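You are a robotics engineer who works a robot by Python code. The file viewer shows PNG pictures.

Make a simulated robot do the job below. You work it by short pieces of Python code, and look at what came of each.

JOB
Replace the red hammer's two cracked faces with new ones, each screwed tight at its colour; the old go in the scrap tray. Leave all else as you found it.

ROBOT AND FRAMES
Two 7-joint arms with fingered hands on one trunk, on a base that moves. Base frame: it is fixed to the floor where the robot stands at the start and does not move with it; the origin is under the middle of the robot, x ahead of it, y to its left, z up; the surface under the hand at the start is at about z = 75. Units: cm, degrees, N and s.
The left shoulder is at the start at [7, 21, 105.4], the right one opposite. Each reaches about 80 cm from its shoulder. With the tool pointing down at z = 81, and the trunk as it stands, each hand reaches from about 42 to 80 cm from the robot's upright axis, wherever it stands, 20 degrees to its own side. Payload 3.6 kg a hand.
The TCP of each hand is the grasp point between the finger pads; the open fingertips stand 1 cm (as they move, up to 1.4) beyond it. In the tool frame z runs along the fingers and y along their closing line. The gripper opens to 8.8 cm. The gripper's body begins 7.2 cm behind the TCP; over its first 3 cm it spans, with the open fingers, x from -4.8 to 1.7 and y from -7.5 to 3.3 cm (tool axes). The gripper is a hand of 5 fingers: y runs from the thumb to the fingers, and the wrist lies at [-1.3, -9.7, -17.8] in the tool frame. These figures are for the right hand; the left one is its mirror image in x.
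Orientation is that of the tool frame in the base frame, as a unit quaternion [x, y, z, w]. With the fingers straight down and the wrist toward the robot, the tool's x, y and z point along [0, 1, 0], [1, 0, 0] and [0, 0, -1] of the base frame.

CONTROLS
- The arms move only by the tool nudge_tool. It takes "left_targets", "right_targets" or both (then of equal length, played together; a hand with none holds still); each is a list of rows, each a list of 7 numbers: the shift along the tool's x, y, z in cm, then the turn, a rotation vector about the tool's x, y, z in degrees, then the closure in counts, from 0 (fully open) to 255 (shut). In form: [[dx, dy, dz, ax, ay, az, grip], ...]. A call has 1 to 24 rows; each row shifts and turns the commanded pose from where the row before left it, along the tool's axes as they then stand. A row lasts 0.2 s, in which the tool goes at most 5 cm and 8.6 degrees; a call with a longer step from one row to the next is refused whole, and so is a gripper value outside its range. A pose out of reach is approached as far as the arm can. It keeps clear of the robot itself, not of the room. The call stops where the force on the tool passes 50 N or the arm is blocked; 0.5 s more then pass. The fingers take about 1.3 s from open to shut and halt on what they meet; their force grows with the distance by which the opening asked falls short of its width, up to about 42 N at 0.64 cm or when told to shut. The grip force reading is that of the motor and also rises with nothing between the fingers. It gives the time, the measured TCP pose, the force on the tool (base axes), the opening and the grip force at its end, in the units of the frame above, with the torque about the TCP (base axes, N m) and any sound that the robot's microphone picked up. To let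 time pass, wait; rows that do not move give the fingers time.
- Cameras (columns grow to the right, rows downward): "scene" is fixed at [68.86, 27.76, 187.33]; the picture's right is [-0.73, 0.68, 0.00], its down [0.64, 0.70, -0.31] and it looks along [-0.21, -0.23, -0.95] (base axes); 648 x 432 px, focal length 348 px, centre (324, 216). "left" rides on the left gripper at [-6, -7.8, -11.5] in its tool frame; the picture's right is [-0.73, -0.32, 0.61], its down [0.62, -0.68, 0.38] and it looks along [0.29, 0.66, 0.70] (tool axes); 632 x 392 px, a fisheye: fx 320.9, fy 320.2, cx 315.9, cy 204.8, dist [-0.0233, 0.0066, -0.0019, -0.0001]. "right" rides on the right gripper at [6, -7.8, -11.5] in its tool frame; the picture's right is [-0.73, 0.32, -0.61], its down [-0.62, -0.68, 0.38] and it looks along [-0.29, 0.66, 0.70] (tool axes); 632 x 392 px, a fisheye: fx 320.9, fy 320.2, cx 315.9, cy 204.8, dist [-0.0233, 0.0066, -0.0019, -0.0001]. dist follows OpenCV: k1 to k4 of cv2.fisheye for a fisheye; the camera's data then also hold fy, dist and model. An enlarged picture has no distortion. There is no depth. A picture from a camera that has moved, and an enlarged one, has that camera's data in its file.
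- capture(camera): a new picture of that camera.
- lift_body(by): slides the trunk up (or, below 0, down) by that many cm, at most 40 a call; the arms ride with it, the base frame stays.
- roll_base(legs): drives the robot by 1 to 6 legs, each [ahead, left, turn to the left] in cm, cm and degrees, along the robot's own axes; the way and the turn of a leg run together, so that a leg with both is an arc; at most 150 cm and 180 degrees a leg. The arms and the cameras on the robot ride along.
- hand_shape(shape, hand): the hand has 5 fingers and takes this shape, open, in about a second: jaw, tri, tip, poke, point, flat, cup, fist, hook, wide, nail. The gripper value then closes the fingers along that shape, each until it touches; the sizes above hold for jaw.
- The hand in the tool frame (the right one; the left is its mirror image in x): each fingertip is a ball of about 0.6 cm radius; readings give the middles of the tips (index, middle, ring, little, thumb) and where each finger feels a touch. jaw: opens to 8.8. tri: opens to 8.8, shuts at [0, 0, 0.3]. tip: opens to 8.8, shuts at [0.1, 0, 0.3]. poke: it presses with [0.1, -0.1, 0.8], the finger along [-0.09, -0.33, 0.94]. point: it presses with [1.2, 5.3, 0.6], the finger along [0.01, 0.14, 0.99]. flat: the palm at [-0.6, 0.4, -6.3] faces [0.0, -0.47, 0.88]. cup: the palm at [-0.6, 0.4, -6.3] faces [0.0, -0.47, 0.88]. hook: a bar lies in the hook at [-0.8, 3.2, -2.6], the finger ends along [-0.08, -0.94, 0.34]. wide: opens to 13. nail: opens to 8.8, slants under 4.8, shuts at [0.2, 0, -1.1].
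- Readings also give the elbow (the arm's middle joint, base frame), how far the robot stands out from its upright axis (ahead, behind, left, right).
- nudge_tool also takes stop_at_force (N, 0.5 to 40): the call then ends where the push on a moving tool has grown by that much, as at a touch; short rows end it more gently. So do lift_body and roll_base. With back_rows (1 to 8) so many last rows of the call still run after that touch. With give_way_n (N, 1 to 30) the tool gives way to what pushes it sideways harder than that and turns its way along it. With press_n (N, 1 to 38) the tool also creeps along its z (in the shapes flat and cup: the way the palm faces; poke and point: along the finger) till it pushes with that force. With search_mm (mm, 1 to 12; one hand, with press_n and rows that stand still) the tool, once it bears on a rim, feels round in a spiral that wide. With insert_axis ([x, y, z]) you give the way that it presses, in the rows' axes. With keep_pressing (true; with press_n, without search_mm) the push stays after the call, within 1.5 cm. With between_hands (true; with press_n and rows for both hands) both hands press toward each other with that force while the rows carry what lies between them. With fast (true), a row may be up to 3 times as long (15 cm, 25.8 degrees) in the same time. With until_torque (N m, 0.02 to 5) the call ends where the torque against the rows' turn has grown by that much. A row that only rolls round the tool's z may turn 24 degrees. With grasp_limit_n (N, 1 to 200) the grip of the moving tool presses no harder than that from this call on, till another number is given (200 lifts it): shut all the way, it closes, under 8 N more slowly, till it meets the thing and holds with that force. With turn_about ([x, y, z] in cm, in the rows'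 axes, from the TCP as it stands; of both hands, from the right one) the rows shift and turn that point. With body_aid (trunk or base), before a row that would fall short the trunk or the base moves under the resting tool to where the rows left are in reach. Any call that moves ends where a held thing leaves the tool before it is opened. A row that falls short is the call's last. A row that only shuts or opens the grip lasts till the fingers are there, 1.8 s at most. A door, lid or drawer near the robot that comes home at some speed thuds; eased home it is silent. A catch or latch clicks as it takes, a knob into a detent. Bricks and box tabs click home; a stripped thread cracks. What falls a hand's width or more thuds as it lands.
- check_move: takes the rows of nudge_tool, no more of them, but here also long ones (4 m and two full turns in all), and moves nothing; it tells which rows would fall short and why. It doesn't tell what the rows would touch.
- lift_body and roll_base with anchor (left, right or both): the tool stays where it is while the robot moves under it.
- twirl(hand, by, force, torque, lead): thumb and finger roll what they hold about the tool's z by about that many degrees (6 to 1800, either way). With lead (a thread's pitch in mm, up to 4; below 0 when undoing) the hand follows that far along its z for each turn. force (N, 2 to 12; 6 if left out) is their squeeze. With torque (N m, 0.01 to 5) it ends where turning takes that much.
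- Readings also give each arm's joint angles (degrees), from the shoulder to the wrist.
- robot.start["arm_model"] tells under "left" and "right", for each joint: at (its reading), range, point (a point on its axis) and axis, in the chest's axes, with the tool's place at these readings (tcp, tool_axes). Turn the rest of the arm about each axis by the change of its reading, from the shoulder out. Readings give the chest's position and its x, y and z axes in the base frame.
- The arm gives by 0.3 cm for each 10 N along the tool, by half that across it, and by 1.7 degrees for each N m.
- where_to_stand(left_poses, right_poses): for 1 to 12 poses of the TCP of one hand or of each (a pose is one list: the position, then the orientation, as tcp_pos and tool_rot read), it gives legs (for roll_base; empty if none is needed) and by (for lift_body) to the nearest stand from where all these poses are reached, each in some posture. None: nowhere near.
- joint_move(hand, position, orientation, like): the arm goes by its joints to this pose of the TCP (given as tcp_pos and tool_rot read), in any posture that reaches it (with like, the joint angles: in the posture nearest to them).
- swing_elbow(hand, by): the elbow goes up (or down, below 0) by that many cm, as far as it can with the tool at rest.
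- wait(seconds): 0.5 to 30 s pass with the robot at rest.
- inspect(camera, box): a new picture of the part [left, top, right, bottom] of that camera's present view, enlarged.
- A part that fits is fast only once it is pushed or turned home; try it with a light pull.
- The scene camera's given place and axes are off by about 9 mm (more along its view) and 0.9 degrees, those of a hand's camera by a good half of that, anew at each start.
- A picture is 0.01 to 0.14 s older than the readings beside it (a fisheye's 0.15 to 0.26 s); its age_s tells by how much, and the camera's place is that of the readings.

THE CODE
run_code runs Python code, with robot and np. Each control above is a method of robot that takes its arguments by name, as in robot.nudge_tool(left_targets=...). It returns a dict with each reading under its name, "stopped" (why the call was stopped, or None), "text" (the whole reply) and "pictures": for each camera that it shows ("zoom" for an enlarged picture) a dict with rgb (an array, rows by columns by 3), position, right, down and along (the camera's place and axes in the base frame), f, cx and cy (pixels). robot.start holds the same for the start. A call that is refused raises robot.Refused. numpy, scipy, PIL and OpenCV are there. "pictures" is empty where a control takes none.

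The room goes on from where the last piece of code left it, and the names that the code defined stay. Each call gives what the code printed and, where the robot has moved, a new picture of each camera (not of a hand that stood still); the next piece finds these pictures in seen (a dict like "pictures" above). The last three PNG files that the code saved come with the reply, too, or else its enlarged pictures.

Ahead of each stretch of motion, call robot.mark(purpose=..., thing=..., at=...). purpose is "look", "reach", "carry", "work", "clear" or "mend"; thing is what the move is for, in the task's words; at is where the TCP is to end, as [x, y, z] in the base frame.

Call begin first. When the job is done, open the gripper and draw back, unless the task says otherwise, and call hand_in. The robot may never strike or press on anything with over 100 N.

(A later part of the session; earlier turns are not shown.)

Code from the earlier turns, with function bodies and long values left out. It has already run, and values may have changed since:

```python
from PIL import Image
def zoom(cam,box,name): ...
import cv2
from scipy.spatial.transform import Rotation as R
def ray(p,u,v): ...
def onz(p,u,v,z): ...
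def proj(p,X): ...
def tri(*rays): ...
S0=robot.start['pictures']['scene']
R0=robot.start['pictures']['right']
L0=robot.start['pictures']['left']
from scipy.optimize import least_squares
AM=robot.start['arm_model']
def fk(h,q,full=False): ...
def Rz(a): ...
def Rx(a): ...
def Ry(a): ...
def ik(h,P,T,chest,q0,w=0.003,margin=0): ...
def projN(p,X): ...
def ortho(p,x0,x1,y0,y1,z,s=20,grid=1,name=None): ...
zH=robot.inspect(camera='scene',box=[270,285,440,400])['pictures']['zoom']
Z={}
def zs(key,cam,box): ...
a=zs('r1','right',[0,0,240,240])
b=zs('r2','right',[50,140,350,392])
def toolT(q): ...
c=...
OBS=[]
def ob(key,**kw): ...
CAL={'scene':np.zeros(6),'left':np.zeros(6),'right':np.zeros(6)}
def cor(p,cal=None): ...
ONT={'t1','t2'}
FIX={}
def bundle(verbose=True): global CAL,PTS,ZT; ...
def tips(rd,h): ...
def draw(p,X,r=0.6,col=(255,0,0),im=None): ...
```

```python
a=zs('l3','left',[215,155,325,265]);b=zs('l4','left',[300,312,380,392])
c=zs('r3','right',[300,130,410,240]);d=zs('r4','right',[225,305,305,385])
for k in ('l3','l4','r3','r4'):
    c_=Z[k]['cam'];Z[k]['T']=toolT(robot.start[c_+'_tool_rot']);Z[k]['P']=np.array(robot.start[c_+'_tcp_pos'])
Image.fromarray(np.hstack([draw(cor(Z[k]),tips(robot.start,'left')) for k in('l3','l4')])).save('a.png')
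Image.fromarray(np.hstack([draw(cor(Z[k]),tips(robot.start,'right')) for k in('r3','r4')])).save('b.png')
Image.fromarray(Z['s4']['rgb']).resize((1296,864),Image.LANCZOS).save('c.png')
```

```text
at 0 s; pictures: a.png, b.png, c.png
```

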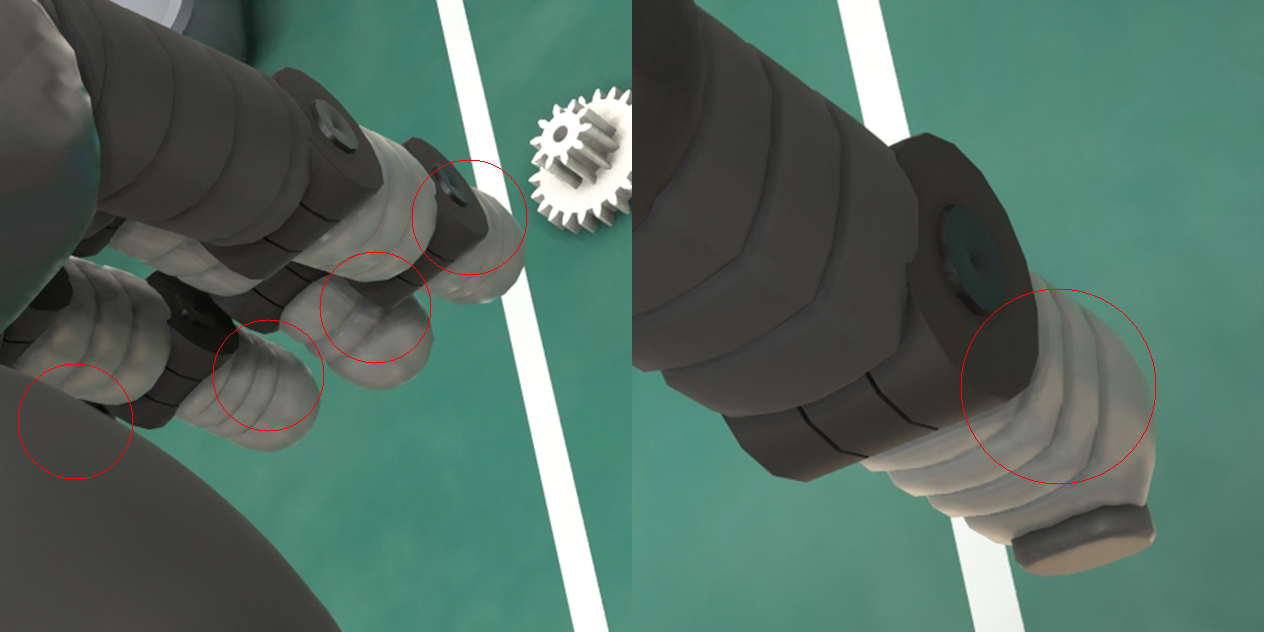

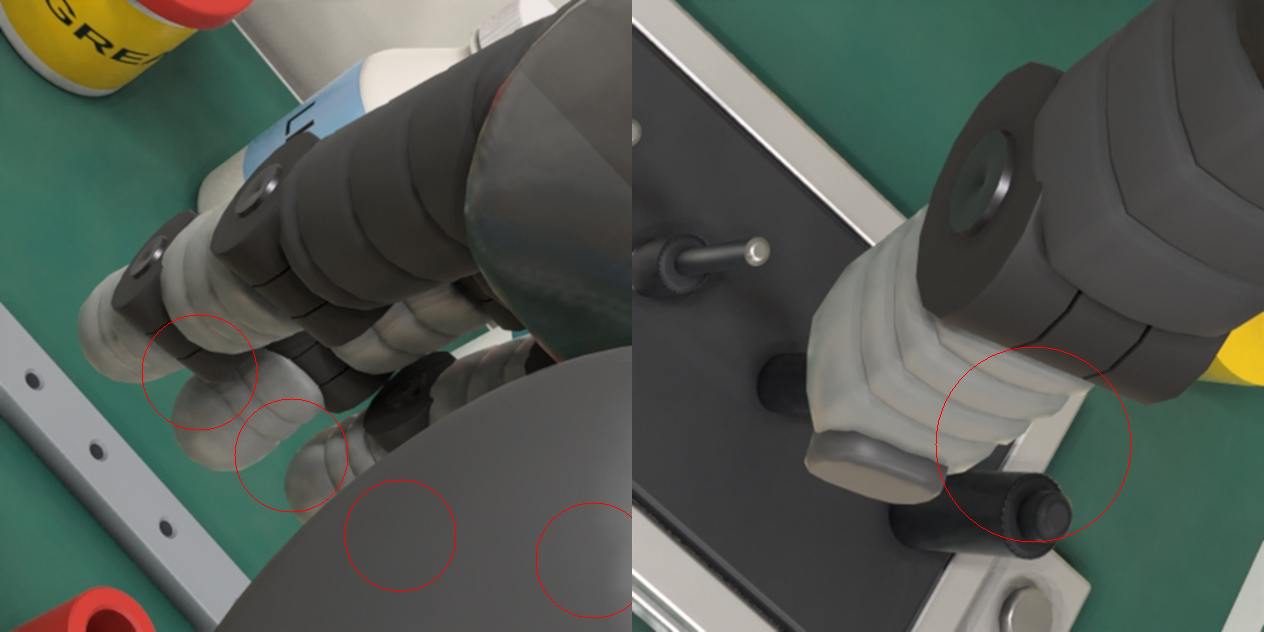

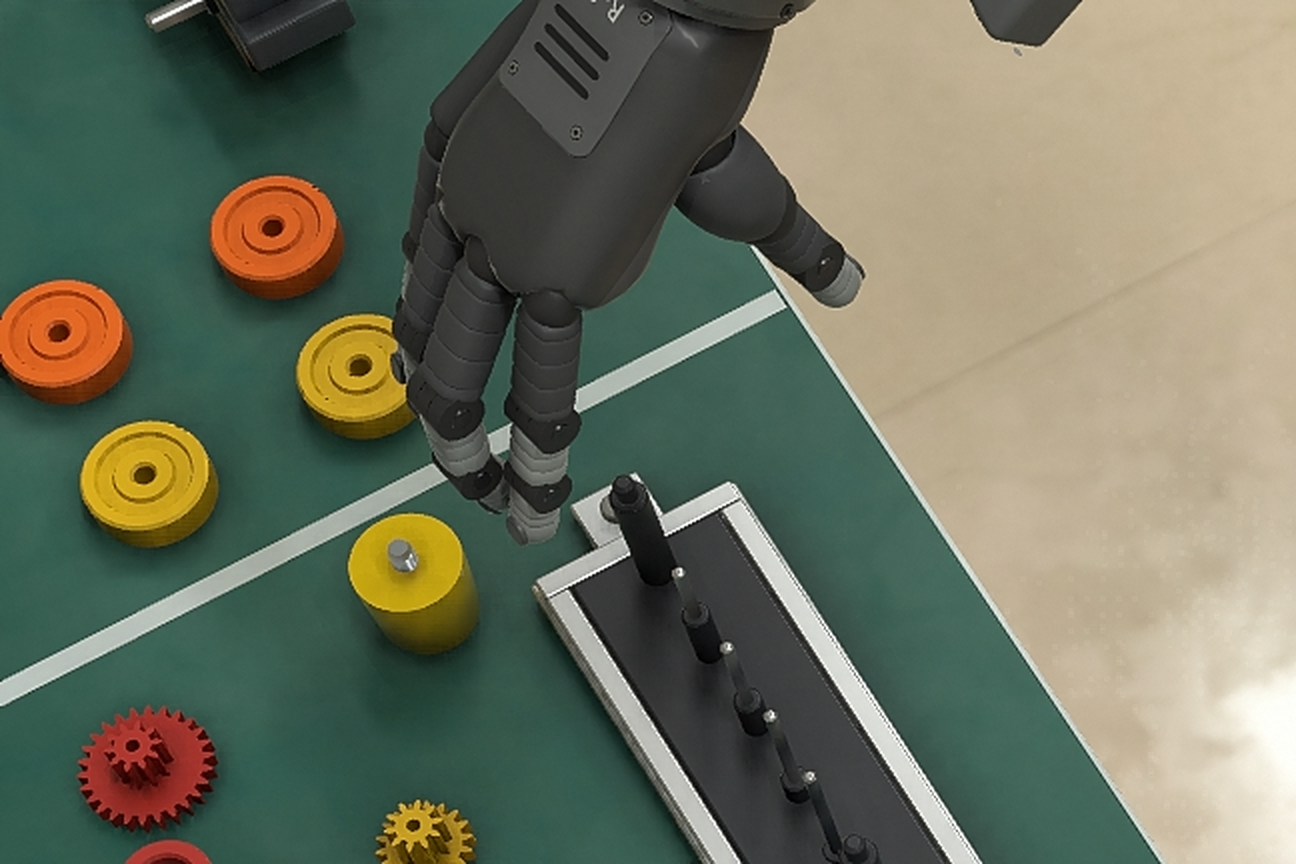

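```python
tl=tips(robot.start,'left');tr=tips(robot.start,'right')
for i,n in enumerate('imrlt'):
    FIX['L'+n]=(tl[i],0.12);FIX['R'+n]=(tr[i],0.12)
ob('l3',Li=(472,250),Lm=(381,337),Lr=(267,398));ob('l4',Lt=(430,450))
ob('r3',Ri=(131,329),Rm=(224,419),Rr=(338,480));ob('r4',Rt=(263,385))
ob('s4',Ri=(266,260),Rt=(419,141),t3=(391,150));ob('s1',Ll=(411,335));ob('r2',t3=(498,605));ONT.add('t3')
import inspect as _i
def bundle(verbose=True):
    global CAL,PTS,ZT
    names=sorted({n for _,n,_ in OBS});X0=[]
    for n in names:
        rs=[ray(cor(Z[k]),*uv) for k,m,uv in OBS if m==n]
        X0.append(FIX[n][0] if n in FIX else tri(*rs)[0])
    def un(x):return {'scene':x[:6],'left':x[6:12],'right':x[12:18]},x[18],dict(zip(names,x[19:].reshape(-1,3)))
    sg=np.r_[.7,.7,1.,.7,.7,.7,[.45]*3,[.45]*3,[.45]*3,[.45]*3]
    def f(x):
        cal,zt,P=un(x);C={k:cor(Z[k],cal) for k in {o[0] for o in OBS}};r=[]
        for k,n,uv in OBS:
            dist=np.linalg.norm(P[n]-C[k]['position'])
            r+=list((projN(C[k],P[n])-uv)/np.hypot(1.2,C[k]['f']*0.03/dist))
        r+=list(x[:18]/sg);r.append((zt-75)/.5)
        for n in names:
            if n in ONT:r.append((P[n][2]-zt)/.03)
            if n in FIX:r+=list((P[n]-FIX[n][0])/FIX[n][1])
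        return np.array(r)
    s=least_squares(f,np.r_[CAL['scene'],CAL['left'],CAL['right'],75,np.ravel(X0)],loss='soft_l1')
    CAL,ZT,PTS=un(s.x)
    sd=np.sqrt(np.diag(np.linalg.inv(s.jac.T@s.jac)))
    if verbose:
        print(CAL,ZT,'sd',sd[:19]);r=f(s.x)
        print('rms',np.sqrt(np.mean(r[:2*len(OBS)]**2)),[(o[0],o[1],r[2*i:2*i+2].round(1)) for i,o in enumerate(OBS) if np.abs(r[2*i:2*i+2]).max()>2])
bundle()
for n in PTS:print(n,PTS[n],(PTS[n]-FIX[n][0]) if n in FIX else '')
zH['cam']='scene';S0['cam']='scene'
ortho(cor(zH),50,74,20,56,ZT+1.7,30,2,'a.png')
ortho(cor(S0),40,105,5,60,ZT,14,5,'b.png')
s4=cor(Z['s4'])
for z in (77.5,78,78.5,79):print(z,'top',onz(s4,204,281,z),'dia',np.linalg.norm(onz(s4,174,281,z)-onz(s4,234,281,z)))
print('base',onz(s4,211,302,ZT))
for z in (79,79.5,80):print(onz(s4,199.5,274,z))
```

```text
{'scene': array([0.4 , 0.6 , 1.3 , 0.36, 0.01, 0.63]), 'left': array([-0.2 ,  0.18, -0.23, -0.12, -0.36,  0.55]), 'right': array([-0.63, -0.24, -0.37,  0.08, -0.36,  0.07])} 74.97006033469603 sd [0.51 0.44 0.42 0.25 0.29 0.16 0.13 0.13 0.11 0.33 0.24 0.19 0.12 0.14 0.12 0.28 0.22 0.17 0.2 ]
rms 0.5523758109216707 [('s1', 'cFL', array([-2.9, -0.2])), ('r1', 'cFL', array([-2.5,  1.2]))]
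Li [55.87  8.05 90.98] [-0.01 -0.01 -0.01]
Ll [55.65 12.2  92.74] [-0.01 -0.04  0.01]
Lm [55.93  9.51 90.86] [-0.   -0.04 -0.03]
Lr [55.95 10.85 91.27] [ 0.06 -0.02  0.05]
Lt [45.75  8.64 91.05] [-0.13  0.05  0.01]
Ri [ 49.87 -37.21  98.75] [ 0.07  0.01 -0.02]
Rm [ 49.85 -38.64  98.7 ] [-0.02 -0.02 -0.01]
Rr [ 49.96 -40.03  99.03] [0.14 0.05 0.08]
Rt [ 39.76 -37.76  98.72] [-0.12  0.06 -0.22]
bar [ 70.94 -39.53  75.84] 
bf [ 70.88 -22.28  76.52] 
bg [68.81 -0.62 76.43] 
bn [ 58.66 -20.17  76.54] 
bs [ 53.58 -30.87  78.49] 
cFL [58.81  2.45 76.98] 
cFR [ 55.87 -14.27  76.91] 
cNR [ 48.09 -12.99  76.82] 
card [80.55 11.39 75.37] 
hA [ 52.31 -11.31  77.16] 
hB [54.45  0.91 77.18] 
ks [ 51.86 -22.72  77.8 ] 
ring [61.67 10.6  75.9 ] 
rt [ 61.3  -47.98  80.27] 
t1 [46.78 19.39 74.97] 
t2 [ 38.89 -26.12  74.97] 
t3 [ 33.79 -55.86  74.97] 
tab [ 46.19 -32.07  75.82] 
wc [ 44.14 -20.36  76.12] 
wg [72.1  11.81 76.18] 
yt [ 68.76 -27.66  79.93] 
77.5 top [ 49.07 -54.05  77.5 ] dia 3.693687992705678
78 top [ 49.16 -53.68  78.  ] dia 3.6770694370953168
78.5 top [ 49.25 -53.31  78.5 ] dia 3.6604508814849455
79 top [ 49.34 -52.93  79.  ] dia 3.643832325874564
base [ 49.2  -54.39  74.97]
[ 49.25 -53.52  79.  ]
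[ 49.34 -53.14  79.5 ]
[ 49.43 -52.77  80.  ]
at 0 s; pictures: a.png, b.png
```

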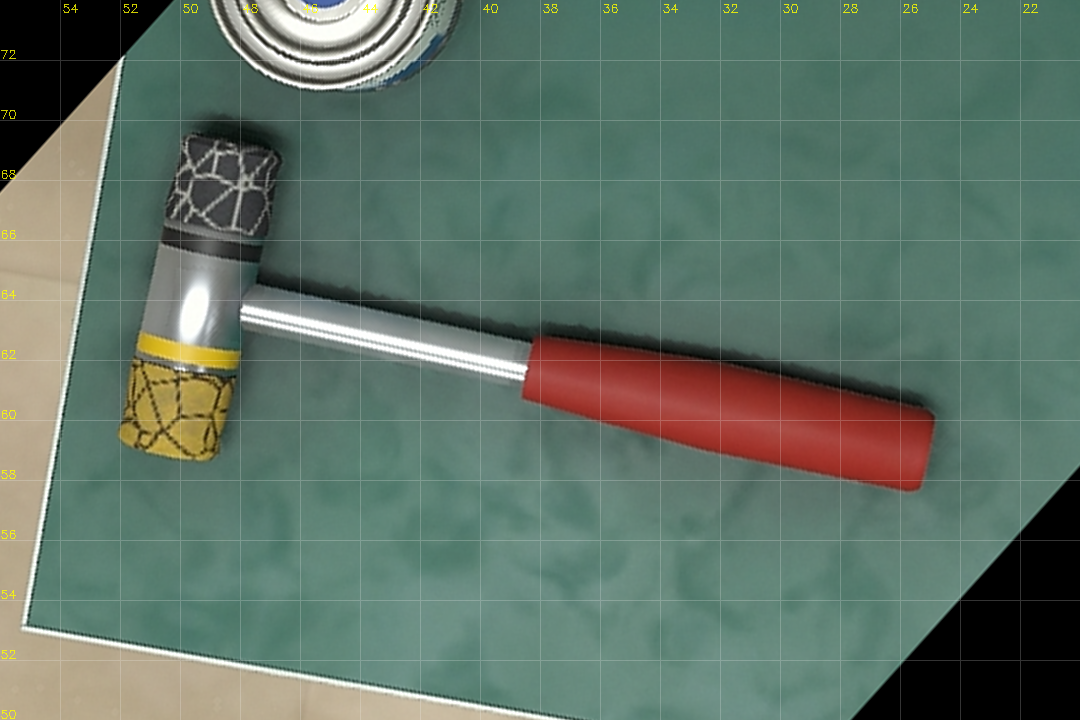

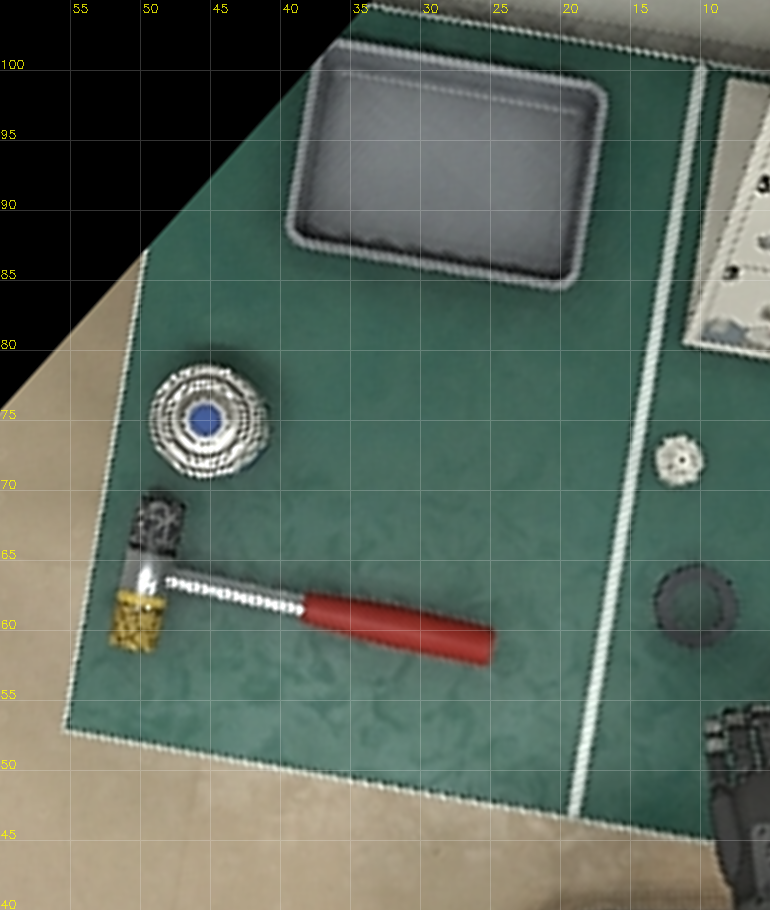

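```python
def TT(z,y):
    z=np.array(z,float);z/=np.linalg.norm(z);y=np.array(y,float);y=y-z*(y@z);y/=np.linalg.norm(y)
    return np.stack([np.cross(y,z),y,z],1)
def hd(a):return np.array([np.cos(np.radians(a)),np.sin(np.radians(a)),0])
UP=np.array([0,0,1.])
def down(a):return TT(-UP,hd(a))
HC=np.array([64.1,49.55,76.68]);HY=-11.9;D=6.2
TG=down(HY);PG=HC-D*TG[:,0]
NB=np.array([53.6,-30.9,75]);NY=np.array([49.1,-53.9,75])
rng=np.random.default_rng(0)
def best(h,P,T,chest,n=10,q0=None,all_=False):
    rg=np.array(AM[h]['range']);out=[]
    mid=rg.mean(1);half=(rg[:,1]-rg[:,0])/2
    for i in range(n):
        q=q0 if (q0 is not None and i==0) else np.r_[rng.uniform(0,70),rng.uniform(10,70),rng.uniform(-70,10),rng.uniform(30,120),rng.uniform(-150,150),rng.uniform(-70,70),rng.uniform(-160,160)]
        q,e,a,pts=ik(h,P,T,chest,q,w=0.002,margin=3)
        if e<.2 and a<1:out.append((np.min(half-np.abs(q-mid)),q,pts))
    out.sort(key=lambda t:-t[0])
    return out if all_ else (out[0] if out else None)
import time;t0=time.time()
n_=hd(-10);e_=hd(80)
def Wp(y,d=4):
    x=(42.62+d-n_[1]*y)/n_[0];return np.array([x,y,75.])
for chest in [(10,22,105,0),(12,22,98,0)]:
    W=Wp(30);print(chest,W)
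    poses={'G':('right',PG,TG),'NY':('right',NY+[0,0,2],down(-55)),'NB':('right',NB+[0,0,2],down(-35))}
    for f in (60,90,120):
        T=TT(hd(f),-UP);poses['Yup%d'%f]=('right',W+[0,0,5.1]-D*T[:,0],T)
    for f in (-10,10):
        T=TT(hd(f),UP);poses['Bup%d'%f]=('right',W+[0,0,5.1]-D*T[:,0],T)
    for f in (-90,-45,0):poses['L%d'%f]=('left',W+[0,0,9],down(f))
    poses['tray']=('left',np.array([90,30,78.5]),R.from_rotvec(hd(80)*-np.radians(30)).as_matrix()@down(-10))
    for k,(h,P,T) in poses.items():
        o=best(h,P,T,chest,8,all_=True)
        print(k,[ (int(b[0]),b[1].round(0).astype(int).tolist(),b[2][3].round(0).tolist()) for b in o[:2]])
print(time.time()-t0)
```

```text
(10, 22, 105, 0) [52.63 30.   75.  ]
G []
NY [(41, [39, 87, -58, 58, 78, -40, 36], [20.0, -29.0, 103.0]), (40, [26, 87, -44, 58, 76, -41, 35], [20.0, -29.0, 103.0])]
NB [(37, [3, 98, -30, 106, 50, -44, 74], [19.0, -29.0, 108.0]), (35, [12, 97, -37, 106, 50, -45, 72], [19.0, -30.0, 107.0])]
Yup60 [(3, [26, 22, -64, 129, -160, 66, 20], [31.0, -8.0, 79.0]), (3, [22, 20, -60, 129, -160, 67, 15], [29.0, -7.0, 78.0])]
Yup90 [(22, [56, 39, -83, 122, -109, 39, -15], [38.0, -16.0, 91.0]), (22, [42, 37, -68, 122, -110, 49, -20], [35.0, -15.0, 86.0])]
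Yup120 [(24, [66, 36, -87, 101, 119, -57, 108], [41.0, -14.0, 94.0]), (23, [66, 36, -87, 101, 119, -57, 108], [41.0, -14.0, 94.0])]
Bup-10 [(15, [-13, -7, -40, 92, 30, 62, -60], [12.0, 7.0, 75.0]), (14, [-8, -2, -48, 92, 41, 66, -67], [15.0, 4.0, 74.0])]
Bup10 [(25, [-1, 12, -51, 97, 47, 55, -54], [18.0, -3.0, 75.0]), (18, [-15, -4, -31, 97, 12, 44, -29], [12.0, 5.0, 75.0])]
L-90 [(29, [107, 46, -118, 114, 119, -40, -40], [39.0, 63.0, 111.0]), (25, [93, 49, -100, 114, -72, 50, 146], [39.0, 65.0, 106.0])]
L-45 [(13, [68, 51, -72, 130, 60, -68, 34], [37.0, 65.0, 98.0]), (3, [53, 46, -56, 130, 57, -77, 28], [36.0, 63.0, 93.0])]
L0 [(10, [121, 28, -129, 134, -125, 65, -65], [42.0, 56.0, 118.0]), (3, [106, 36, -113, 134, 52, -78, 105], [42.0, 59.0, 111.0])]
tray [(27, [70, 5, -73, 29, 24, -18, 47], [46.0, 43.0, 95.0]), (23, [63, 0, -39, 29, 14, -21, 21], [45.0, 41.0, 93.0])]
(12, 22, 98, 0) [52.63 30.   75.  ]
G []
NY [(39, [19, 99, -41, 66, 86, -42, 35], [20.0, -30.0, 102.0]), (35, [35, 97, -52, 66, 82, -45, 35], [19.0, -30.0, 100.0])]
NB [(26, [51, 102, -63, 112, 60, -54, 61], [17.0, -29.0, 101.0]), (3, [-25, 67, 36, 113, 49, -78, 43], [17.0, -28.0, 88.0])]
Yup60 [(5, [56, 25, -82, 139, 25, -70, -132], [43.0, -9.0, 82.0]), (5, [49, 24, -76, 139, -155, 73, 42], [41.0, -9.0, 80.0])]
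Yup90 [(12, [47, 36, -63, 132, -110, 58, -9], [39.0, -15.0, 81.0]), (12, [58, 40, -75, 132, -109, 48, -5], [41.0, -16.0, 85.0])]
Yup120 [(25, [75, 39, -88, 111, -58, 56, -63], [44.0, -16.0, 92.0]), (11, [114, 25, -136, 111, -1, 36, -108], [46.0, -10.0, 108.0])]
Bup-10 [(17, [-17, -6, -45, 108, 34, 53, -72], [12.0, 6.0, 68.0]), (16, [-18, -7, -44, 108, 33, 52, -71], [12.0, 7.0, 69.0])]
Bup10 [(27, [3, 17, -58, 114, 63, 53, -73], [22.0, -6.0, 68.0]), (21, [9, 20, -65, 114, 69, 60, -77], [25.0, -7.0, 69.0])]
L-90 [(24, [123, 46, -123, 119, 131, -42, -40], [39.0, 64.0, 109.0]), (18, [96, 52, -90, 119, -69, 59, 153], [40.0, 65.0, 100.0])]
L-45 [(8, [80, 51, -70, 134, 71, -73, 38], [40.0, 65.0, 95.0]), (3, [72, 49, -62, 134, 70, -78, 36], [40.0, 65.0, 93.0])]
L0 [(3, [-58, 144, 67, 137, 68, -76, 105], [42.0, 59.0, 111.0]), (3, [119, 37, -111, 137, 67, -78, 104], [42.0, 59.0, 110.0])]
tray [(37, [70, 15, -65, 54, 22, -35, 45], [48.0, 48.0, 89.0]), (30, [60, 8, -39, 54, 14, -39, 25], [46.0, 45.0, 85.0])]
37.7100555896759
at 0 s; pictures: none, as the robot has not moved
```

```python
class Arm:
    def __init__(s,h):
        s.h=h;P,T,pts,axs=fk(h,np.zeros(7),True);s.P,s.T,s.p,s.a=P,T,pts,axs
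        s.K=[np.array([[0,-a[2],a[1]],[a[2],0,-a[0]],[-a[1],a[0],0]]) for a in axs];s.K2=[k@k for k in s.K]
        s.rg=np.array(AM[h]['range'])
    def fk(s,q):
        q=np.radians(q);Rm=np.eye(3);t=np.zeros(3);pts=np.zeros((7,3));axs=np.zeros((7,3))
        for i in range(7):
            pts[i]=Rm@s.p[i]+t;axs[i]=Rm@s.a[i]
            Ri=np.eye(3)+np.sin(q[i])*s.K[i]+(1-np.cos(q[i]))*s.K2[i]
            t=t+Rm@(s.p[i]-Ri@s.p[i]);Rm=Rm@Ri
        return Rm@s.P+t,Rm@s.T,pts,axs
    def solve(s,P,T,chest,q,it=40,null=True):
        C=Rz(chest[3]);o=np.array(chest[:3],float);P=C.T@(P-o);T=C.T@T;q=np.array(q,float)
        lo,hi=s.rg.T
        for k in range(it):
            p,t,pts,axs=s.fk(q);E=T@t.T
            w=np.array([E[2,1]-E[1,2],E[0,2]-E[2,0],E[1,0]-E[0,1]])/2;sn=np.linalg.norm(w);an=np.arctan2(sn,(np.trace(E)-1)/2)
            e=np.r_[P-p,w/(sn+1e-12)*an*25]
            J=np.vstack([np.cross(axs,p-pts).T,axs.T*25])
            Ji=J.T@np.linalg.inv(J@J.T+np.eye(6)*1.0)
            dq=Ji@e
            if null and k<it-4:
                g=np.exp(-(q-lo)/15)-np.exp(-(hi-q)/15);g[6]*=.5
                N=np.eye(7)-np.linalg.pinv(J)@J;dq=dq+N@g*.5
            m=np.abs(dq).max()
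            if m>.35:dq*=.35/m
            q=np.clip(q+np.degrees(dq),lo,hi)
        p,t,pts,axs=s.fk(q)
        return q,np.linalg.norm(P-p),np.degrees(R.from_matrix(T@t.T).magnitude()),(C@pts.T).T+o
    def marg(s,q):return np.min(np.minimum(q-s.rg[:,0],s.rg[:,1]-q))
A={h:Arm(h) for h in('left','right')}
def wrist(h,P,T):return P+T@np.array([-1.26 if h=='right' else 1.26,-9.68,-17.78])
def sh(h,c):return np.array(c[:3])+Rz(c[3])@np.array([6.75,21.1 if h=='left' else -20.95,0])
Ttray=R.from_rotvec(hd(80)*-np.radians(30)).as_matrix()@down(-10)
res=[]
for x in (8,11,14,17):
  for y in range(16,38,3):
    for h_ in (-20,-10,0,10,20):
      for z in (100,105):
        c=(x,y,z,h_)
        s=sh('right',c);a=np.degrees(np.arctan2(*(NY-s)[1::-1]))
        d1=np.linalg.norm(wrist('right',PG,TG)-s);d2=np.linalg.norm(wrist('right',NY+[0,0,2],down(a))-s)
        d3=np.linalg.norm(wrist('left',np.array([90,32,78.5]),Ttray)-sh('left',c))
        if max(d1,d2,d3)<57.5:
            q,e,an,_=A['right'].solve(PG,TG,c,[60,0,-70,50,-100,60,-140],25)
            res.append((c,round(42.62-n_@[x,y,0],1),round(d1,1),round(d2,1),round(d3,1),round(e,1),round(an,1),q.round(0)))
for r_ in res:
    if r_[5]<.3 and r_[6]<1 and r_[0][2]==105:print(r_)
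print(len(res))
```

```text
((14, 25, 105, 0), np.float64(33.2), np.float64(52.7), np.float64(55.8), np.float64(55.7), np.float64(0.0), np.float64(0.0), array([  96.,  -22., -119.,   69., -111.,   73.,  -68.]))
((17, 19, 105, 10), np.float64(29.2), np.float64(52.7), np.float64(49.1), np.float64(55.8), np.float64(0.0), np.float64(0.0), array([  98.,  -22., -122.,   69., -105.,   76.,  -61.]))
((17, 22, 105, 10), np.float64(29.7), np.float64(50.2), np.float64(51.9), np.float64(56.1), np.float64(0.0), np.float64(0.0), array([ 102.,  -18., -124.,   78., -104.,   73.,  -56.]))
((17, 25, 105, 0), np.float64(30.2), np.float64(50.9), np.float64(54.6), np.float64(52.9), np.float64(0.0), np.float64(0.0), array([  99.,  -23., -120.,   75., -109.,   74.,  -62.]))
((17, 25, 105, 10), np.float64(30.2), np.float64(47.7), np.float64(54.6), np.float64(56.6), np.float64(0.0), np.float64(0.0), array([ 105.,  -14., -126.,   86., -105.,   72.,  -52.]))
((17, 28, 105, 0), np.float64(30.7), np.float64(48.5), np.float64(57.3), np.float64(53.5), np.float64(0.0), np.float64(0.0), array([ 102.,  -19., -122.,   83., -109.,   72.,  -58.]))
((17, 28, 105, 10), np.float64(30.7), np.float64(45.3), np.float64(57.4), np.float64(57.2), np.float64(0.0), np.float64(0.0), array([ 108.,  -10., -128.,   93., -106.,   70.,  -49.]))
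38
at 0 s; pictures: none, as the robot has not moved
```

```python
SEED={'right':[[55,40,-70,100,-100,60,-100],[55,40,-70,100,80,-60,60],[5,15,-50,100,40,55,-60],[5,15,-50,100,-140,-55,120]],
      'left':[[90,45,-90,110,60,-65,70],[90,45,-90,110,-110,60,-100]]}
def bq(h,P,T,c,seeds=None):
    o=[]
    for s in (seeds or SEED[h]):
        q,e,an,pts=A[h].solve(P,T,c,s,30)
        if e<.2 and an<1:o.append((round(A[h].marg(q)),q.round(0).astype(int).tolist(),pts[3].round(0).tolist()))
    return sorted(o,key=lambda t:-t[0])
def up_pose(W,f,col):
    T=TT(hd(f),UP if col=='b' else -UP);return W+[0,0,5.05]-D*T[:,0],T
for c in [(10,45,105,0),(10,52,105,-10),(8,42,105,10),(10,45,112,0),(12,40,105,15)]:
    print('==',c,round(42.62-n_@[c[0],c[1],0],1))
    print('G',bq('right',PG,TG,c)[:3])
    for wy in (36,46):
        W=Wp(wy)
        for f in (90,120):print(wy,'Y',f,bq('right',*up_pose(W,f,'y'),c)[:2])
        print(wy,'B',bq('right',*up_pose(W,0,'b'),c)[:2])
        for f in(-70,-30):print(wy,'L',f,bq('left',W+[0,0,9],down(f),c)[:2])
s=cor(S0)
for uv in [(338,178),(352,160),(377,146),(395,146),(345,225),(372,248),(390,245),(436,195)]:print(uv,onz(s,*uv,25))
```

```text
== (10, 45, 105, 0) 40.6
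G [(16, [104, 11, -126, 100, -122, 65, -65], [47.0, 21.0, 111.0]), (15, [103, 11, -125, 100, 58, -66, 115], [47.0, 20.0, 110.0])]
36 Y 90 [(21, [46, 68, -71, 123, -71, 42, -59], [27.0, -3.0, 96.0]), (21, [45, 68, -70, 123, 109, -42, 121], [27.0, -3.0, 96.0])]
36 Y 120 [(16, [81, 57, -106, 100, -41, 65, -100], [35.0, -0.0, 101.0]), (16, [80, 57, -105, 100, -42, 65, -100], [35.0, -0.0, 101.0])]
36 B [(29, [-17, 20, -26, 108, 41, 52, -40], [11.0, 15.0, 76.0]), (23, [-12, 28, -35, 108, -128, -58, 133], [13.0, 11.0, 77.0])]
36 L -70 [(37, [95, 20, -102, 106, 79, -44, 23], [46.0, 74.0, 107.0]), (16, [100, 19, -107, 106, -99, 39, -156], [46.0, 73.0, 109.0])]
36 L -30 [(26, [110, 9, -115, 113, -121, 55, -91], [46.0, 68.0, 114.0]), (25, [109, 9, -114, 113, 59, -56, 88], [46.0, 69.0, 114.0])]
46 Y 90 [(24, [55, 50, -80, 120, -89, 39, -36], [35.0, 2.0, 93.0]), (24, [54, 50, -78, 120, 90, -39, 144], [35.0, 2.0, 93.0])]
46 Y 120 [(23, [78, 43, -102, 97, -44, 58, -89], [41.0, 5.0, 100.0]), (23, [78, 43, -102, 97, -44, 58, -89], [41.0, 5.0, 100.0])]
46 B [(28, [-8, 10, -38, 100, 42, 53, -51], [15.0, 20.0, 74.0]), (22, [-3, 16, -46, 100, -128, -59, 122], [17.0, 18.0, 75.0])]
46 L -70 [(32, [94, 37, -101, 112, 86, -44, 6], [43.0, 82.0, 106.0])]
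46 L -30 [(22, [106, 30, -113, 122, 56, -55, 76], [44.0, 79.0, 111.0]), (22, [106, 30, -114, 122, -124, 55, -103], [44.0, 79.0, 112.0])]
== (10, 52, 105, -10) 41.8
G [(19, [101, 11, -122, 98, -125, 62, -75], [42.0, 21.0, 109.0]), (18, [99, 12, -121, 98, 54, -63, 104], [42.0, 21.0, 109.0])]
36 Y 90 [(31, [61, 63, -83, 111, -57, 50, -75], [23.0, 2.0, 97.0]), (30, [59, 63, -82, 111, -58, 51, -75], [23.0, 2.0, 97.0])]
36 Y 120 [(8, [89, 45, -118, 86, -32, 73, -113], [33.0, 6.0, 104.0]), (8, [89, 46, -118, 86, -32, 73, -113], [32.0, 6.0, 103.0])]
36 B [(32, [-9, 26, -29, 104, 42, 49, -30], [9.0, 18.0, 77.0]), (24, [-2, 34, -41, 104, -126, -57, 141], [11.0, 15.0, 78.0])]
36 L -70 [(36, [97, 20, -103, 106, 73, -45, 35], [51.0, 74.0, 108.0]), (28, [100, 19, -107, 106, -106, 42, -144], [51.0, 74.0, 109.0])]
36 L -30 [(24, [112, 7, -118, 109, -118, 57, -84], [49.0, 68.0, 115.0]), (23, [111, 7, -117, 109, 61, -58, 96], [49.0, 68.0, 115.0])]
46 Y 90 [(32, [62, 48, -84, 112, -72, 44, -56], [29.0, 6.0, 95.0]), (32, [60, 48, -83, 112, 108, -44, 125], [29.0, 6.0, 94.0])]
46 Y 120 [(16, [85, 34, -111, 87, -34, 65, -103], [37.0, 11.0, 102.0]), (16, [85, 34, -111, 87, -34, 65, -102], [37.0, 11.0, 102.0])]
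46 B [(31, [-3, 15, -40, 99, 43, 50, -43], [13.0, 24.0, 75.0]), (25, [3, 21, -50, 99, -126, -56, 130], [15.0, 21.0, 76.0])]
46 L -70 [(29, [95, 39, -102, 115, 76, -45, 23], [48.0, 84.0, 107.0]), (16, [100, 38, -108, 115, -102, 41, -156], [48.0, 84.0, 109.0])]
46 L -30 [(21, [110, 28, -118, 123, 55, -58, 89], [49.0, 79.0, 113.0]), (21, [111, 27, -118, 123, -125, 58, -90], [49.0, 79.0, 114.0])]
== (8, 42, 105, 10) 42.0
G [(14, [105, 18, -129, 102, -121, 67, -62], [48.0, 21.0, 111.0]), (13, [104, 19, -127, 102, 58, -68, 118], [49.0, 20.0, 111.0])]
36 Y 90 [(18, [36, 76, -64, 126, -72, 35, -56], [30.0, -5.0, 98.0]), (18, [36, 76, -63, 126, 107, -35, 124], [30.0, -5.0, 98.0])]
36 Y 120 [(18, [70, 68, -94, 105, -46, 63, -95], [36.0, -2.0, 100.0]), (18, [69, 68, -93, 105, -46, 63, -95], [36.0, -2.0, 100.0])]
36 B [(28, [-21, 17, -19, 109, 41, 53, -43], [12.0, 13.0, 76.0]), (22, [-18, 24, -26, 109, -129, -59, 130], [14.0, 10.0, 77.0])]
36 L -70 [(34, [94, 11, -100, 95, 90, -44, 5], [41.0, 72.0, 106.0])]
36 L -30 [(28, [104, 5, -109, 104, 62, -53, 74], [41.0, 69.0, 111.0]), (27, [105, 4, -111, 104, -118, 52, -105], [41.0, 69.0, 112.0])]
46 Y 90 [(22, [49, 57, -74, 122, -95, 36, -29], [37.0, 1.0, 93.0]), (22, [46, 57, -70, 122, 84, -38, 150], [37.0, 1.0, 93.0])]
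46 Y 120 [(25, [72, 52, -95, 101, -49, 56, -85], [42.0, 4.0, 98.0]), (25, [73, 52, -95, 101, -48, 56, -85], [42.0, 4.0, 99.0])]
46 B [(26, [-10, 8, -31, 100, 42, 55, -54], [16.0, 19.0, 74.0]), (20, [-6, 14, -38, 100, -128, -61, 120], [19.0, 17.0, 75.0])]
46 L -70 [(36, [93, 26, -100, 99, 98, -45, -11], [37.0, 80.0, 106.0])]
46 L -30 [(32, [103, 22, -110, 111, -118, 49, -117], [38.0, 78.0, 111.0]), (30, [101, 23, -109, 111, 61, -51, 62], [38.0, 78.0, 110.0])]
== (10, 45, 112, 0) 40.6
G [(16, [92, 10, -126, 94, -132, 65, -63], [47.0, 21.0, 111.0]), (14, [90, 11, -123, 94, 47, -67, 115], [47.0, 20.0, 110.0]), (0, [15, -19, -19, 94, 149, 81, -153], [27.0, 35.0, 85.0])]
36 Y 90 [(30, [38, 63, -72, 114, -72, 39, -69], [28.0, -2.0, 100.0]), (30, [37, 63, -71, 114, 108, -39, 111], [27.0, -2.0, 99.0])]
36 Y 120 [(19, [71, 53, -105, 92, -43, 62, -107], [36.0, 1.0, 105.0]), (19, [70, 53, -104, 92, -43, 62, -107], [36.0, 1.0, 104.0])]
36 B [(21, [-15, 14, -23, 91, 29, 60, -27], [11.0, 18.0, 82.0]), (14, [-9, 24, -38, 91, -135, -67, 142], [15.0, 13.0, 83.0])]
36 L -70 [(39, [84, 19, -102, 103, 68, -42, 23], [46.0, 74.0, 108.0]), (19, [92, 17, -111, 103, -110, 35, -153], [47.0, 73.0, 112.0])]
36 L -30 [(24, [98, 8, -117, 110, -133, 57, -89], [47.0, 68.0, 115.0]), (23, [96, 9, -115, 110, 46, -58, 90], [47.0, 68.0, 114.0])]
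46 Y 90 [(33, [46, 47, -79, 111, -90, 36, -47], [34.0, 4.0, 96.0]), (33, [44, 47, -78, 111, 90, -37, 133], [33.0, 4.0, 96.0])]
46 Y 120 [(25, [69, 39, -101, 89, -47, 56, -96], [41.0, 7.0, 102.0]), (25, [69, 39, -102, 89, -46, 56, -97], [41.0, 7.0, 103.0])]
46 B [(19, [-7, 5, -34, 82, 31, 62, -38], [15.0, 23.0, 81.0]), (13, [-1, 12, -46, 82, -135, -68, 133], [18.0, 20.0, 82.0])]
46 L -70 [(35, [83, 36, -101, 109, 76, -41, 6], [43.0, 82.0, 108.0]), (2, [95, 33, -116, 109, -100, 30, -170], [44.0, 81.0, 113.0])]
46 L -30 [(25, [93, 30, -113, 119, -137, 56, -102], [45.0, 79.0, 112.0]), (24, [92, 30, -112, 119, 43, -57, 77], [45.0, 79.0, 112.0])]
== (12, 40, 105, 15) 37.7
G [(12, [109, 18, -133, 112, -121, 69, -50], [54.0, 22.0, 113.0]), (11, [108, 19, -132, 112, 59, -70, 130], [54.0, 21.0, 113.0])]
36 Y 90 [(7, [27, 84, -63, 137, -83, 24, -46], [35.0, -7.0, 101.0]), (7, [28, 84, -64, 137, 97, -24, 134], [35.0, -7.0, 101.0])]
36 Y 120 [(23, [50, 77, -76, 118, -52, 58, -89], [39.0, -5.0, 100.0]), (23, [47, 77, -72, 118, 127, -58, 92], [39.0, -5.0, 99.0])]
36 B [(24, [-31, 14, -17, 114, 37, 57, -44], [13.0, 12.0, 78.0]), (18, [-28, 22, -24, 114, -134, -63, 128], [16.0, 9.0, 78.0])]
36 L -70 [(33, [95, 10, -101, 102, 87, -43, 9], [42.0, 73.0, 107.0]), (1, [97, 10, -103, 102, -91, 40, -171], [42.0, 72.0, 108.0])]
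36 L -30 [(26, [106, 3, -109, 111, 59, -53, 79], [42.0, 69.0, 113.0]), (26, [107, 3, -110, 111, -120, 52, -101], [42.0, 69.0, 113.0])]
46 Y 90 [(11, [40, 62, -69, 133, -113, 35, -13], [42.0, -0.0, 93.0]), (11, [23, 57, -50, 133, 68, -44, 161], [39.0, 0.0, 89.0])]
46 Y 120 [(30, [62, 60, -85, 114, -59, 51, -74], [46.0, 1.0, 97.0]), (30, [63, 60, -86, 114, -58, 51, -75], [46.0, 1.0, 97.0])]
46 B [(22, [-18, 6, -30, 105, 38, 59, -57], [18.0, 18.0, 75.0]), (17, [-14, 13, -37, 105, -133, -64, 117], [20.0, 15.0, 75.0])]
46 L -70 [(37, [94, 26, -100, 105, 96, -44, -9], [38.0, 80.0, 106.0])]
46 L -30 [(27, [102, 22, -109, 117, 59, -51, 64], [39.0, 78.0, 110.0]), (27, [104, 22, -110, 117, -120, 50, -115], [39.0, 78.0, 111.0])]
(338, 178) [ 13.96 -21.14  25.  ]
(352, 160) [  1.55 -23.78  25.  ]
(377, 146) [-13.98 -20.9   25.  ]
(395, 146) [-21.08 -14.52  25.  ]
(345, 225) [28.49 -0.37 25.  ]
(372, 248) [26.73 16.73 25.  ]
(390, 245) [19.24 21.49 25.  ]
(436, 195) [-16.53  18.86  25.  ]
at 0 s; pictures: none, as the robot has not moved
```

```python
from scipy.spatial.transform import Slerp
from scipy.interpolate import PchipInterpolator, CubicSpline
ST=dict(robot.start);GR={'left':0,'right':0}
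def pose(h):return np.array(ST[h+'_tcp_pos'],float),toolT(ST[h+'_tool_rot'])
def gap(c):return int(np.clip(round(255*(1-c/8.8)),0,255))
def rows_of(P0,T0,seq):
    out=[]
    for P,T,g in seq:
        out.append([*map(float,T0.T@(P-P0)),*map(float,np.degrees(R.from_matrix(T0.T@T).as_rotvec())),int(round(g))]);P0,T0=P,T
    return out
def rebase(c_from,P,T):
    x,y,h_=ST['robot x, y, heading'];M=Rz(h_-c_from[2])
    return M@(P-[c_from[0],c_from[1],0])+[x,y,0],M@T
def chk(stand=None,**seqs):
    kw={}
    for h,seq in seqs.items():
        s=[(*(rebase(stand,P,T) if stand is not None else (P,T)),GR[h]) for P,T,*_ in seq]
        kw[h+'_targets']=rows_of(*pose(h),s)
    r=robot.check_move(**kw);print(r['text']);return r
SA=(9,47,-10);W=Wp(42,4.0);print(W)
def lift(p,dz):return (p[0]+[0,0,dz],p[1])
G=(PG,TG);YU=up_pose(W,95,'y');BU=up_pose(W,-5,'b')
Lpark=(np.array([46,66,102.]),down(-70))
r=chk(SA,left=[Lpark]*8,right=[lift(G,10),G,lift(G,10),lift(YU,8),YU,lift(YU,8),lift(G,10),G])
print(r.keys())
r=chk(SA,left=[Lpark]*7,right=[lift(G,10),G,lift(G,10),lift(BU,10),BU,lift(BU,10),lift(G,10)])
r=chk(SA,left=[Lpark]*7,right=[lift(G,10),lift(YU,8),(W+[-6,-4,15],TT(hd(45),hd(-45))),lift(BU,10),BU,lift(BU,10),lift(G,10)])
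r=chk(SA,left=[Lpark]*7,right=[lift(G,10),lift(YU,8),(W+[-6,-4,15],TT(hd(45),hd(135))),lift(BU,10),BU,lift(BU,10),lift(G,10)])
```

```text
[54.74 42.   75.  ]
every row is in reach
left fingertips at the last pose, as now bent (base frame): [[35.0, 21.1, 101.9], [36.3, 21.7, 101.8], [37.5, 22.4, 102.1], [38.5, 23.2, 103.7], [30.5, 29.9, 102.0]]
right fingertips at the last pose, as now bent (base frame): [[58.6, 6.7, 76.5], [58.6, 5.3, 76.4], [58.6, 3.9, 76.7], [58.3, 2.6, 78.3], [48.7, 6.5, 76.5]]
dict_keys(['stopped', 'text', 'every row is in reach', 'left fingertips at the last pose, as now bent (base frame)', 'right fingertips at the last pose, as now bent (base frame)', 'pictures'])
right hand would fall short: row 4, 5, 6, 7 (row 4: the arm would meet the robot's body; short by 6.5 cm and 49.0 degrees; the last pose is in reach with the trunk moved by -15.0 cm; with body_aid the robot looks for a place from which the rows are in reach)
left fingertips at the last pose, as now bent (base frame): [[35.0, 21.1, 101.9], [36.3, 21.7, 101.8], [37.5, 22.4, 102.1], [38.5, 23.2, 103.7], [30.5, 29.9, 102.0]]
right fingertips at the last pose, as now bent (base frame): [[58.5, 6.7, 86.5], [58.6, 5.3, 86.4], [58.6, 3.9, 86.7], [58.3, 2.6, 88.3], [48.6, 6.5, 86.5]]
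right hand would fall short: row 3, 4, 5, 6, 7 (row 3: joint 4, 5 at its end (1 is at the shoulder); short by 1.8 cm and 43.0 degrees; the last pose is in reach with the trunk moved by -15.0 cm; with body_aid the robot looks for a place from which the rows are in reach)
left fingertips at the last pose, as now bent (base frame): [[35.0, 21.1, 101.9], [36.3, 21.7, 101.8], [37.5, 22.4, 102.1], [38.5, 23.2, 103.7], [30.5, 29.9, 102.0]]
right fingertips at the last pose, as now bent (base frame): [[58.5, 6.7, 86.5], [58.6, 5.3, 86.4], [58.6, 3.9, 86.7], [58.3, 2.6, 88.3], [48.6, 6.5, 86.5]]
right hand would fall short: row 7 (row 7: the arm would meet the robot's body; short by 4.5 cm and 34.0 degrees; the last pose is in reach with the trunk moved by -15.0 cm; with body_aid the robot looks for a place from which the rows are in reach)
left fingertips at the last pose, as now bent (base frame): [[35.0, 21.1, 101.9], [36.3, 21.7, 101.8], [37.5, 22.4, 102.1], [38.5, 23.2, 103.7], [30.5, 29.9, 102.0]]
right fingertips at the last pose, as now bent (base frame): [[58.5, 6.7, 86.5], [58.6, 5.3, 86.4], [58.6, 3.9, 86.7], [58.3, 2.6, 88.3], [48.6, 6.5, 86.5]]
at 0 s; pictures: scene
```

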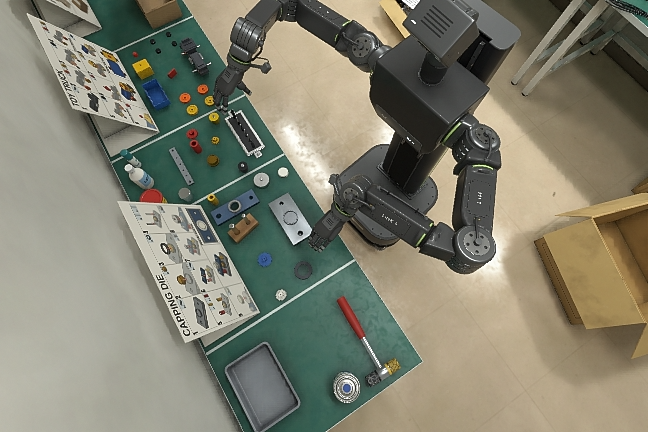

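```python
def chk(stand=None,quiet=False,dz=0,**seqs):
    kw={}
    for h,seq in seqs.items():
        s=[(*(rebase(stand,P-[0,0,dz],T) if stand is not None else (P,T)),GR[h]) for P,T,*_ in seq]
        kw[h+'_targets']=rows_of(*pose(h),s)
    t=robot.check_move(**kw)['text'];t=' | '.join(l.split('; the last pose')[0] for l in t.split('\n') if 'fingertips' not in l)
    if not quiet:print(t)
    return t
def mid(a,b,s=.5,dp=(0,0,0)):
    return (a[0]*(1-s)+b[0]*s+np.array(dp),Slerp([0,1],R.from_matrix([a[1],b[1]]))(s).as_matrix())
for SA_ in [(9,47,-10),(7,54,-10)]:
  for dz in (0,-8):
    for wy in (42,32):
      for f in (-10,10):
        W=Wp(wy,4.0);BU=up_pose(W,f,'b')
        for dp in [(0,0,0),(0,-14,0)]:
            m=mid(lift(G,8),lift(BU,8),.5,dp)
            seq=[lift(G,10),G,lift(G,8),m,lift(BU,8),BU,lift(BU,8),m,lift(G,8),G]
            print(SA_,dz,wy,f,dp,chk(SA_,True,dz,left=[Lpark]*len(seq),right=seq)[:150])
```

```text
(9, 47, -10) 0 42 -10 (0, 0, 0) right hand would fall short: row 4, 5, 6, 7, 8 (row 4: the arm would meet the robot's body; short by 0.8 cm and 6.0 degrees
(9, 47, -10) 0 42 -10 (0, -14, 0) right hand would fall short: row 4, 5, 6, 7, 8, 9 (row 4: joint 3, 6 at its end (1 is at the shoulder); short by 4.0 cm and 10.0 degrees
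(9, 47, -10) 0 42 10 (0, 0, 0) right hand would fall short: row 4, 5, 6, 7, 8 (row 4: joint 3, 6 at its end (1 is at the shoulder); short by 0.6 cm and 5.0 degrees
(9, 47, -10) 0 42 10 (0, -14, 0) right hand would fall short: row 4, 5, 6, 7, 8, 9 (row 4: joint 3, 5 at its end (1 is at the shoulder); short by 5.8 cm and 15.0 degrees
(9, 47, -10) 0 32 -10 (0, 0, 0) right hand would fall short: row 4, 5, 6, 7, 8 (row 4: joint 3, 6 at its end (1 is at the shoulder); short by 1.8 cm and 8.0 degrees
(9, 47, -10) 0 32 -10 (0, -14, 0) right hand would fall short: row 4, 5, 6, 7, 8, 9 (row 4: joint 3, 5, 6 at its end (1 is at the shoulder); short by 6.1 cm and 12.0 degrees
(9, 47, -10) 0 32 10 (0, 0, 0) right hand would fall short: row 4, 5, 6, 7, 8 (row 4: joint 3, 5, 6 at its end (1 is at the shoulder); short by 1.5 cm and 7.0 degrees
(9, 47, -10) 0 32 10 (0, -14, 0) right hand would fall short: row 4, 5, 6, 7, 8, 9 (row 4: joint 3, 5 at its end (1 is at the shoulder); short by 8.7 cm and 17.0 degrees
(9, 47, -10) -8 42 -10 (0, 0, 0) left hand would fall short: row 1, 2, 3, 4, 5, 6, 7, 8, 9, 10 (row 1: joint 1, 6 at its end (1 is at the shoulder); short by 0.5 cm and 1.0 degrees; a
(9, 47, -10) -8 42 -10 (0, -14, 0) left hand would fall short: row 1, 2, 3, 4, 5, 6, 7, 8, 9, 10 (row 1: joint 1, 6 at its end (1 is at the shoulder); short by 0.5 cm and 1.0 degrees; a
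(9, 47, -10) -8 42 10 (0, 0, 0) left hand would fall short: row 1, 2, 3, 4, 5, 6, 7, 8, 9, 10 (row 1: joint 1, 6 at its end (1 is at the shoulder); short by 0.5 cm and 1.0 degrees; a
(9, 47, -10) -8 42 10 (0, -14, 0) left hand would fall short: row 1, 2, 3, 4, 5, 6, 7, 8, 9, 10 (row 1: joint 1, 6 at its end (1 is at the shoulder); short by 0.5 cm and 1.0 degrees; a
(9, 47, -10) -8 32 -10 (0, 0, 0) left hand would fall short: row 1, 2, 3, 4, 5, 6, 7, 8, 9, 10 (row 1: joint 1, 6 at its end (1 is at the shoulder); short by 0.5 cm and 1.0 degrees; a
(9, 47, -10) -8 32 -10 (0, -14, 0) left hand would fall short: row 1, 2, 3, 4, 5, 6, 7, 8, 9, 10 (row 1: joint 1, 6 at its end (1 is at the shoulder); short by 0.5 cm and 1.0 degrees; a
(9, 47, -10) -8 32 10 (0, 0, 0) left hand would fall short: row 1, 2, 3, 4, 5, 6, 7, 8, 9, 10 (row 1: joint 1, 6 at its end (1 is at the shoulder); short by 0.5 cm and 1.0 degrees; a
(9, 47, -10) -8 32 10 (0, -14, 0) left hand would fall short: row 1, 2, 3, 4, 5, 6, 7, 8, 9, 10 (row 1: joint 1, 6 at its end (1 is at the shoulder); short by 0.5 cm and 1.0 degrees; a
(7, 54, -10) 0 42 -10 (0, 0, 0) right hand would fall short: row 4, 5, 6, 7, 8 (row 4: joint 3, 6 at its end (1 is at the shoulder); short by 1.0 cm and 7.0 degrees; another posture 
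(7, 54, -10) 0 42 -10 (0, -14, 0) right hand would fall short: row 4, 5, 6, 7, 8, 9 (row 4: joint 3, 5 at its end (1 is at the shoulder); short by 5.9 cm and 15.0 degrees; another post
(7, 54, -10) 0 42 10 (0, 0, 0) right hand would fall short: row 4, 5, 6, 7, 8, 9 (row 4: joint 3, 5 at its end (1 is at the shoulder); short by 1.4 cm and 12.0 degrees; another post
(7, 54, -10) 0 42 10 (0, -14, 0) right hand would fall short: row 4, 5, 6, 7, 8, 9 (row 4: joint 5 at its end (1 is at the shoulder); short by 7.4 cm and 19.0 degrees; another posture
(7, 54, -10) 0 32 -10 (0, 0, 0) right hand would fall short: row 4, 5, 6, 7, 8 (row 4: joint 3, 5, 6 at its end (1 is at the shoulder); short by 1.9 cm and 8.0 degrees; another postu
(7, 54, -10) 0 32 -10 (0, -14, 0) right hand would fall short: row 4, 5, 6, 7, 8, 9 (row 4: joint 3, 5 at its end (1 is at the shoulder); short by 8.7 cm and 17.0 degrees; another post
(7, 54, -10) 0 32 10 (0, 0, 0) right hand would fall short: row 4, 5, 6, 7, 8, 9 (row 4: joint 3, 5 at its end (1 is at the shoulder); short by 3.3 cm and 16.0 degrees; another post
(7, 54, -10) 0 32 10 (0, -14, 0) right hand would fall short: row 4, 5, 6, 7, 8, 9 (row 4: joint 5 at its end (1 is at the shoulder); short by 9.8 cm and 19.0 degrees; another posture
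(7, 54, -10) -8 42 -10 (0, 0, 0) right hand would fall short: row 5, 6, 7, 8 (row 5: joint 3, 6 at its end (1 is at the shoulder); short by 6.2 cm and 46.0 degrees; another posture of
(7, 54, -10) -8 42 -10 (0, -14, 0) right hand would fall short: row 4, 5, 6, 7, 8 (row 4: joint 3, 5 at its end (1 is at the shoulder); short by 3.2 cm and 8.0 degrees; another posture 
(7, 54, -10) -8 42 10 (0, 0, 0) right hand would fall short: row 4, 5, 6, 7, 8 (row 4: joint 3, 5 at its end (1 is at the shoulder); short by 0.5 cm and 4.0 degrees; another posture 
(7, 54, -10) -8 42 10 (0, -14, 0) right hand would fall short: row 4, 5, 6, 7, 8, 9 (row 4: joint 5 at its end (1 is at the shoulder); short by 4.0 cm and 11.0 degrees; another posture
(7, 54, -10) -8 32 -10 (0, 0, 0) right hand would fall short: row 4, 5, 6, 7, 8 (row 4: joint 3, 6 at its end (1 is at the shoulder); short by 0.5 cm and 2.0 degrees; another posture 
(7, 54, -10) -8 32 -10 (0, -14, 0) right hand would fall short: row 4, 5, 6, 7, 8, 9 (row 4: joint 5 at its end (1 is at the shoulder); short by 4.8 cm and 11.0 degrees; another posture
(7, 54, -10) -8 32 10 (0, 0, 0) right hand would fall short: row 4, 5, 6, 7, 8 (row 4: joint 5 at its end (1 is at the shoulder); short by 1.9 cm and 9.0 degrees; another posture of 
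(7, 54, -10) -8 32 10 (0, -14, 0) every row is in reach
at 0 s; pictures: scene
```

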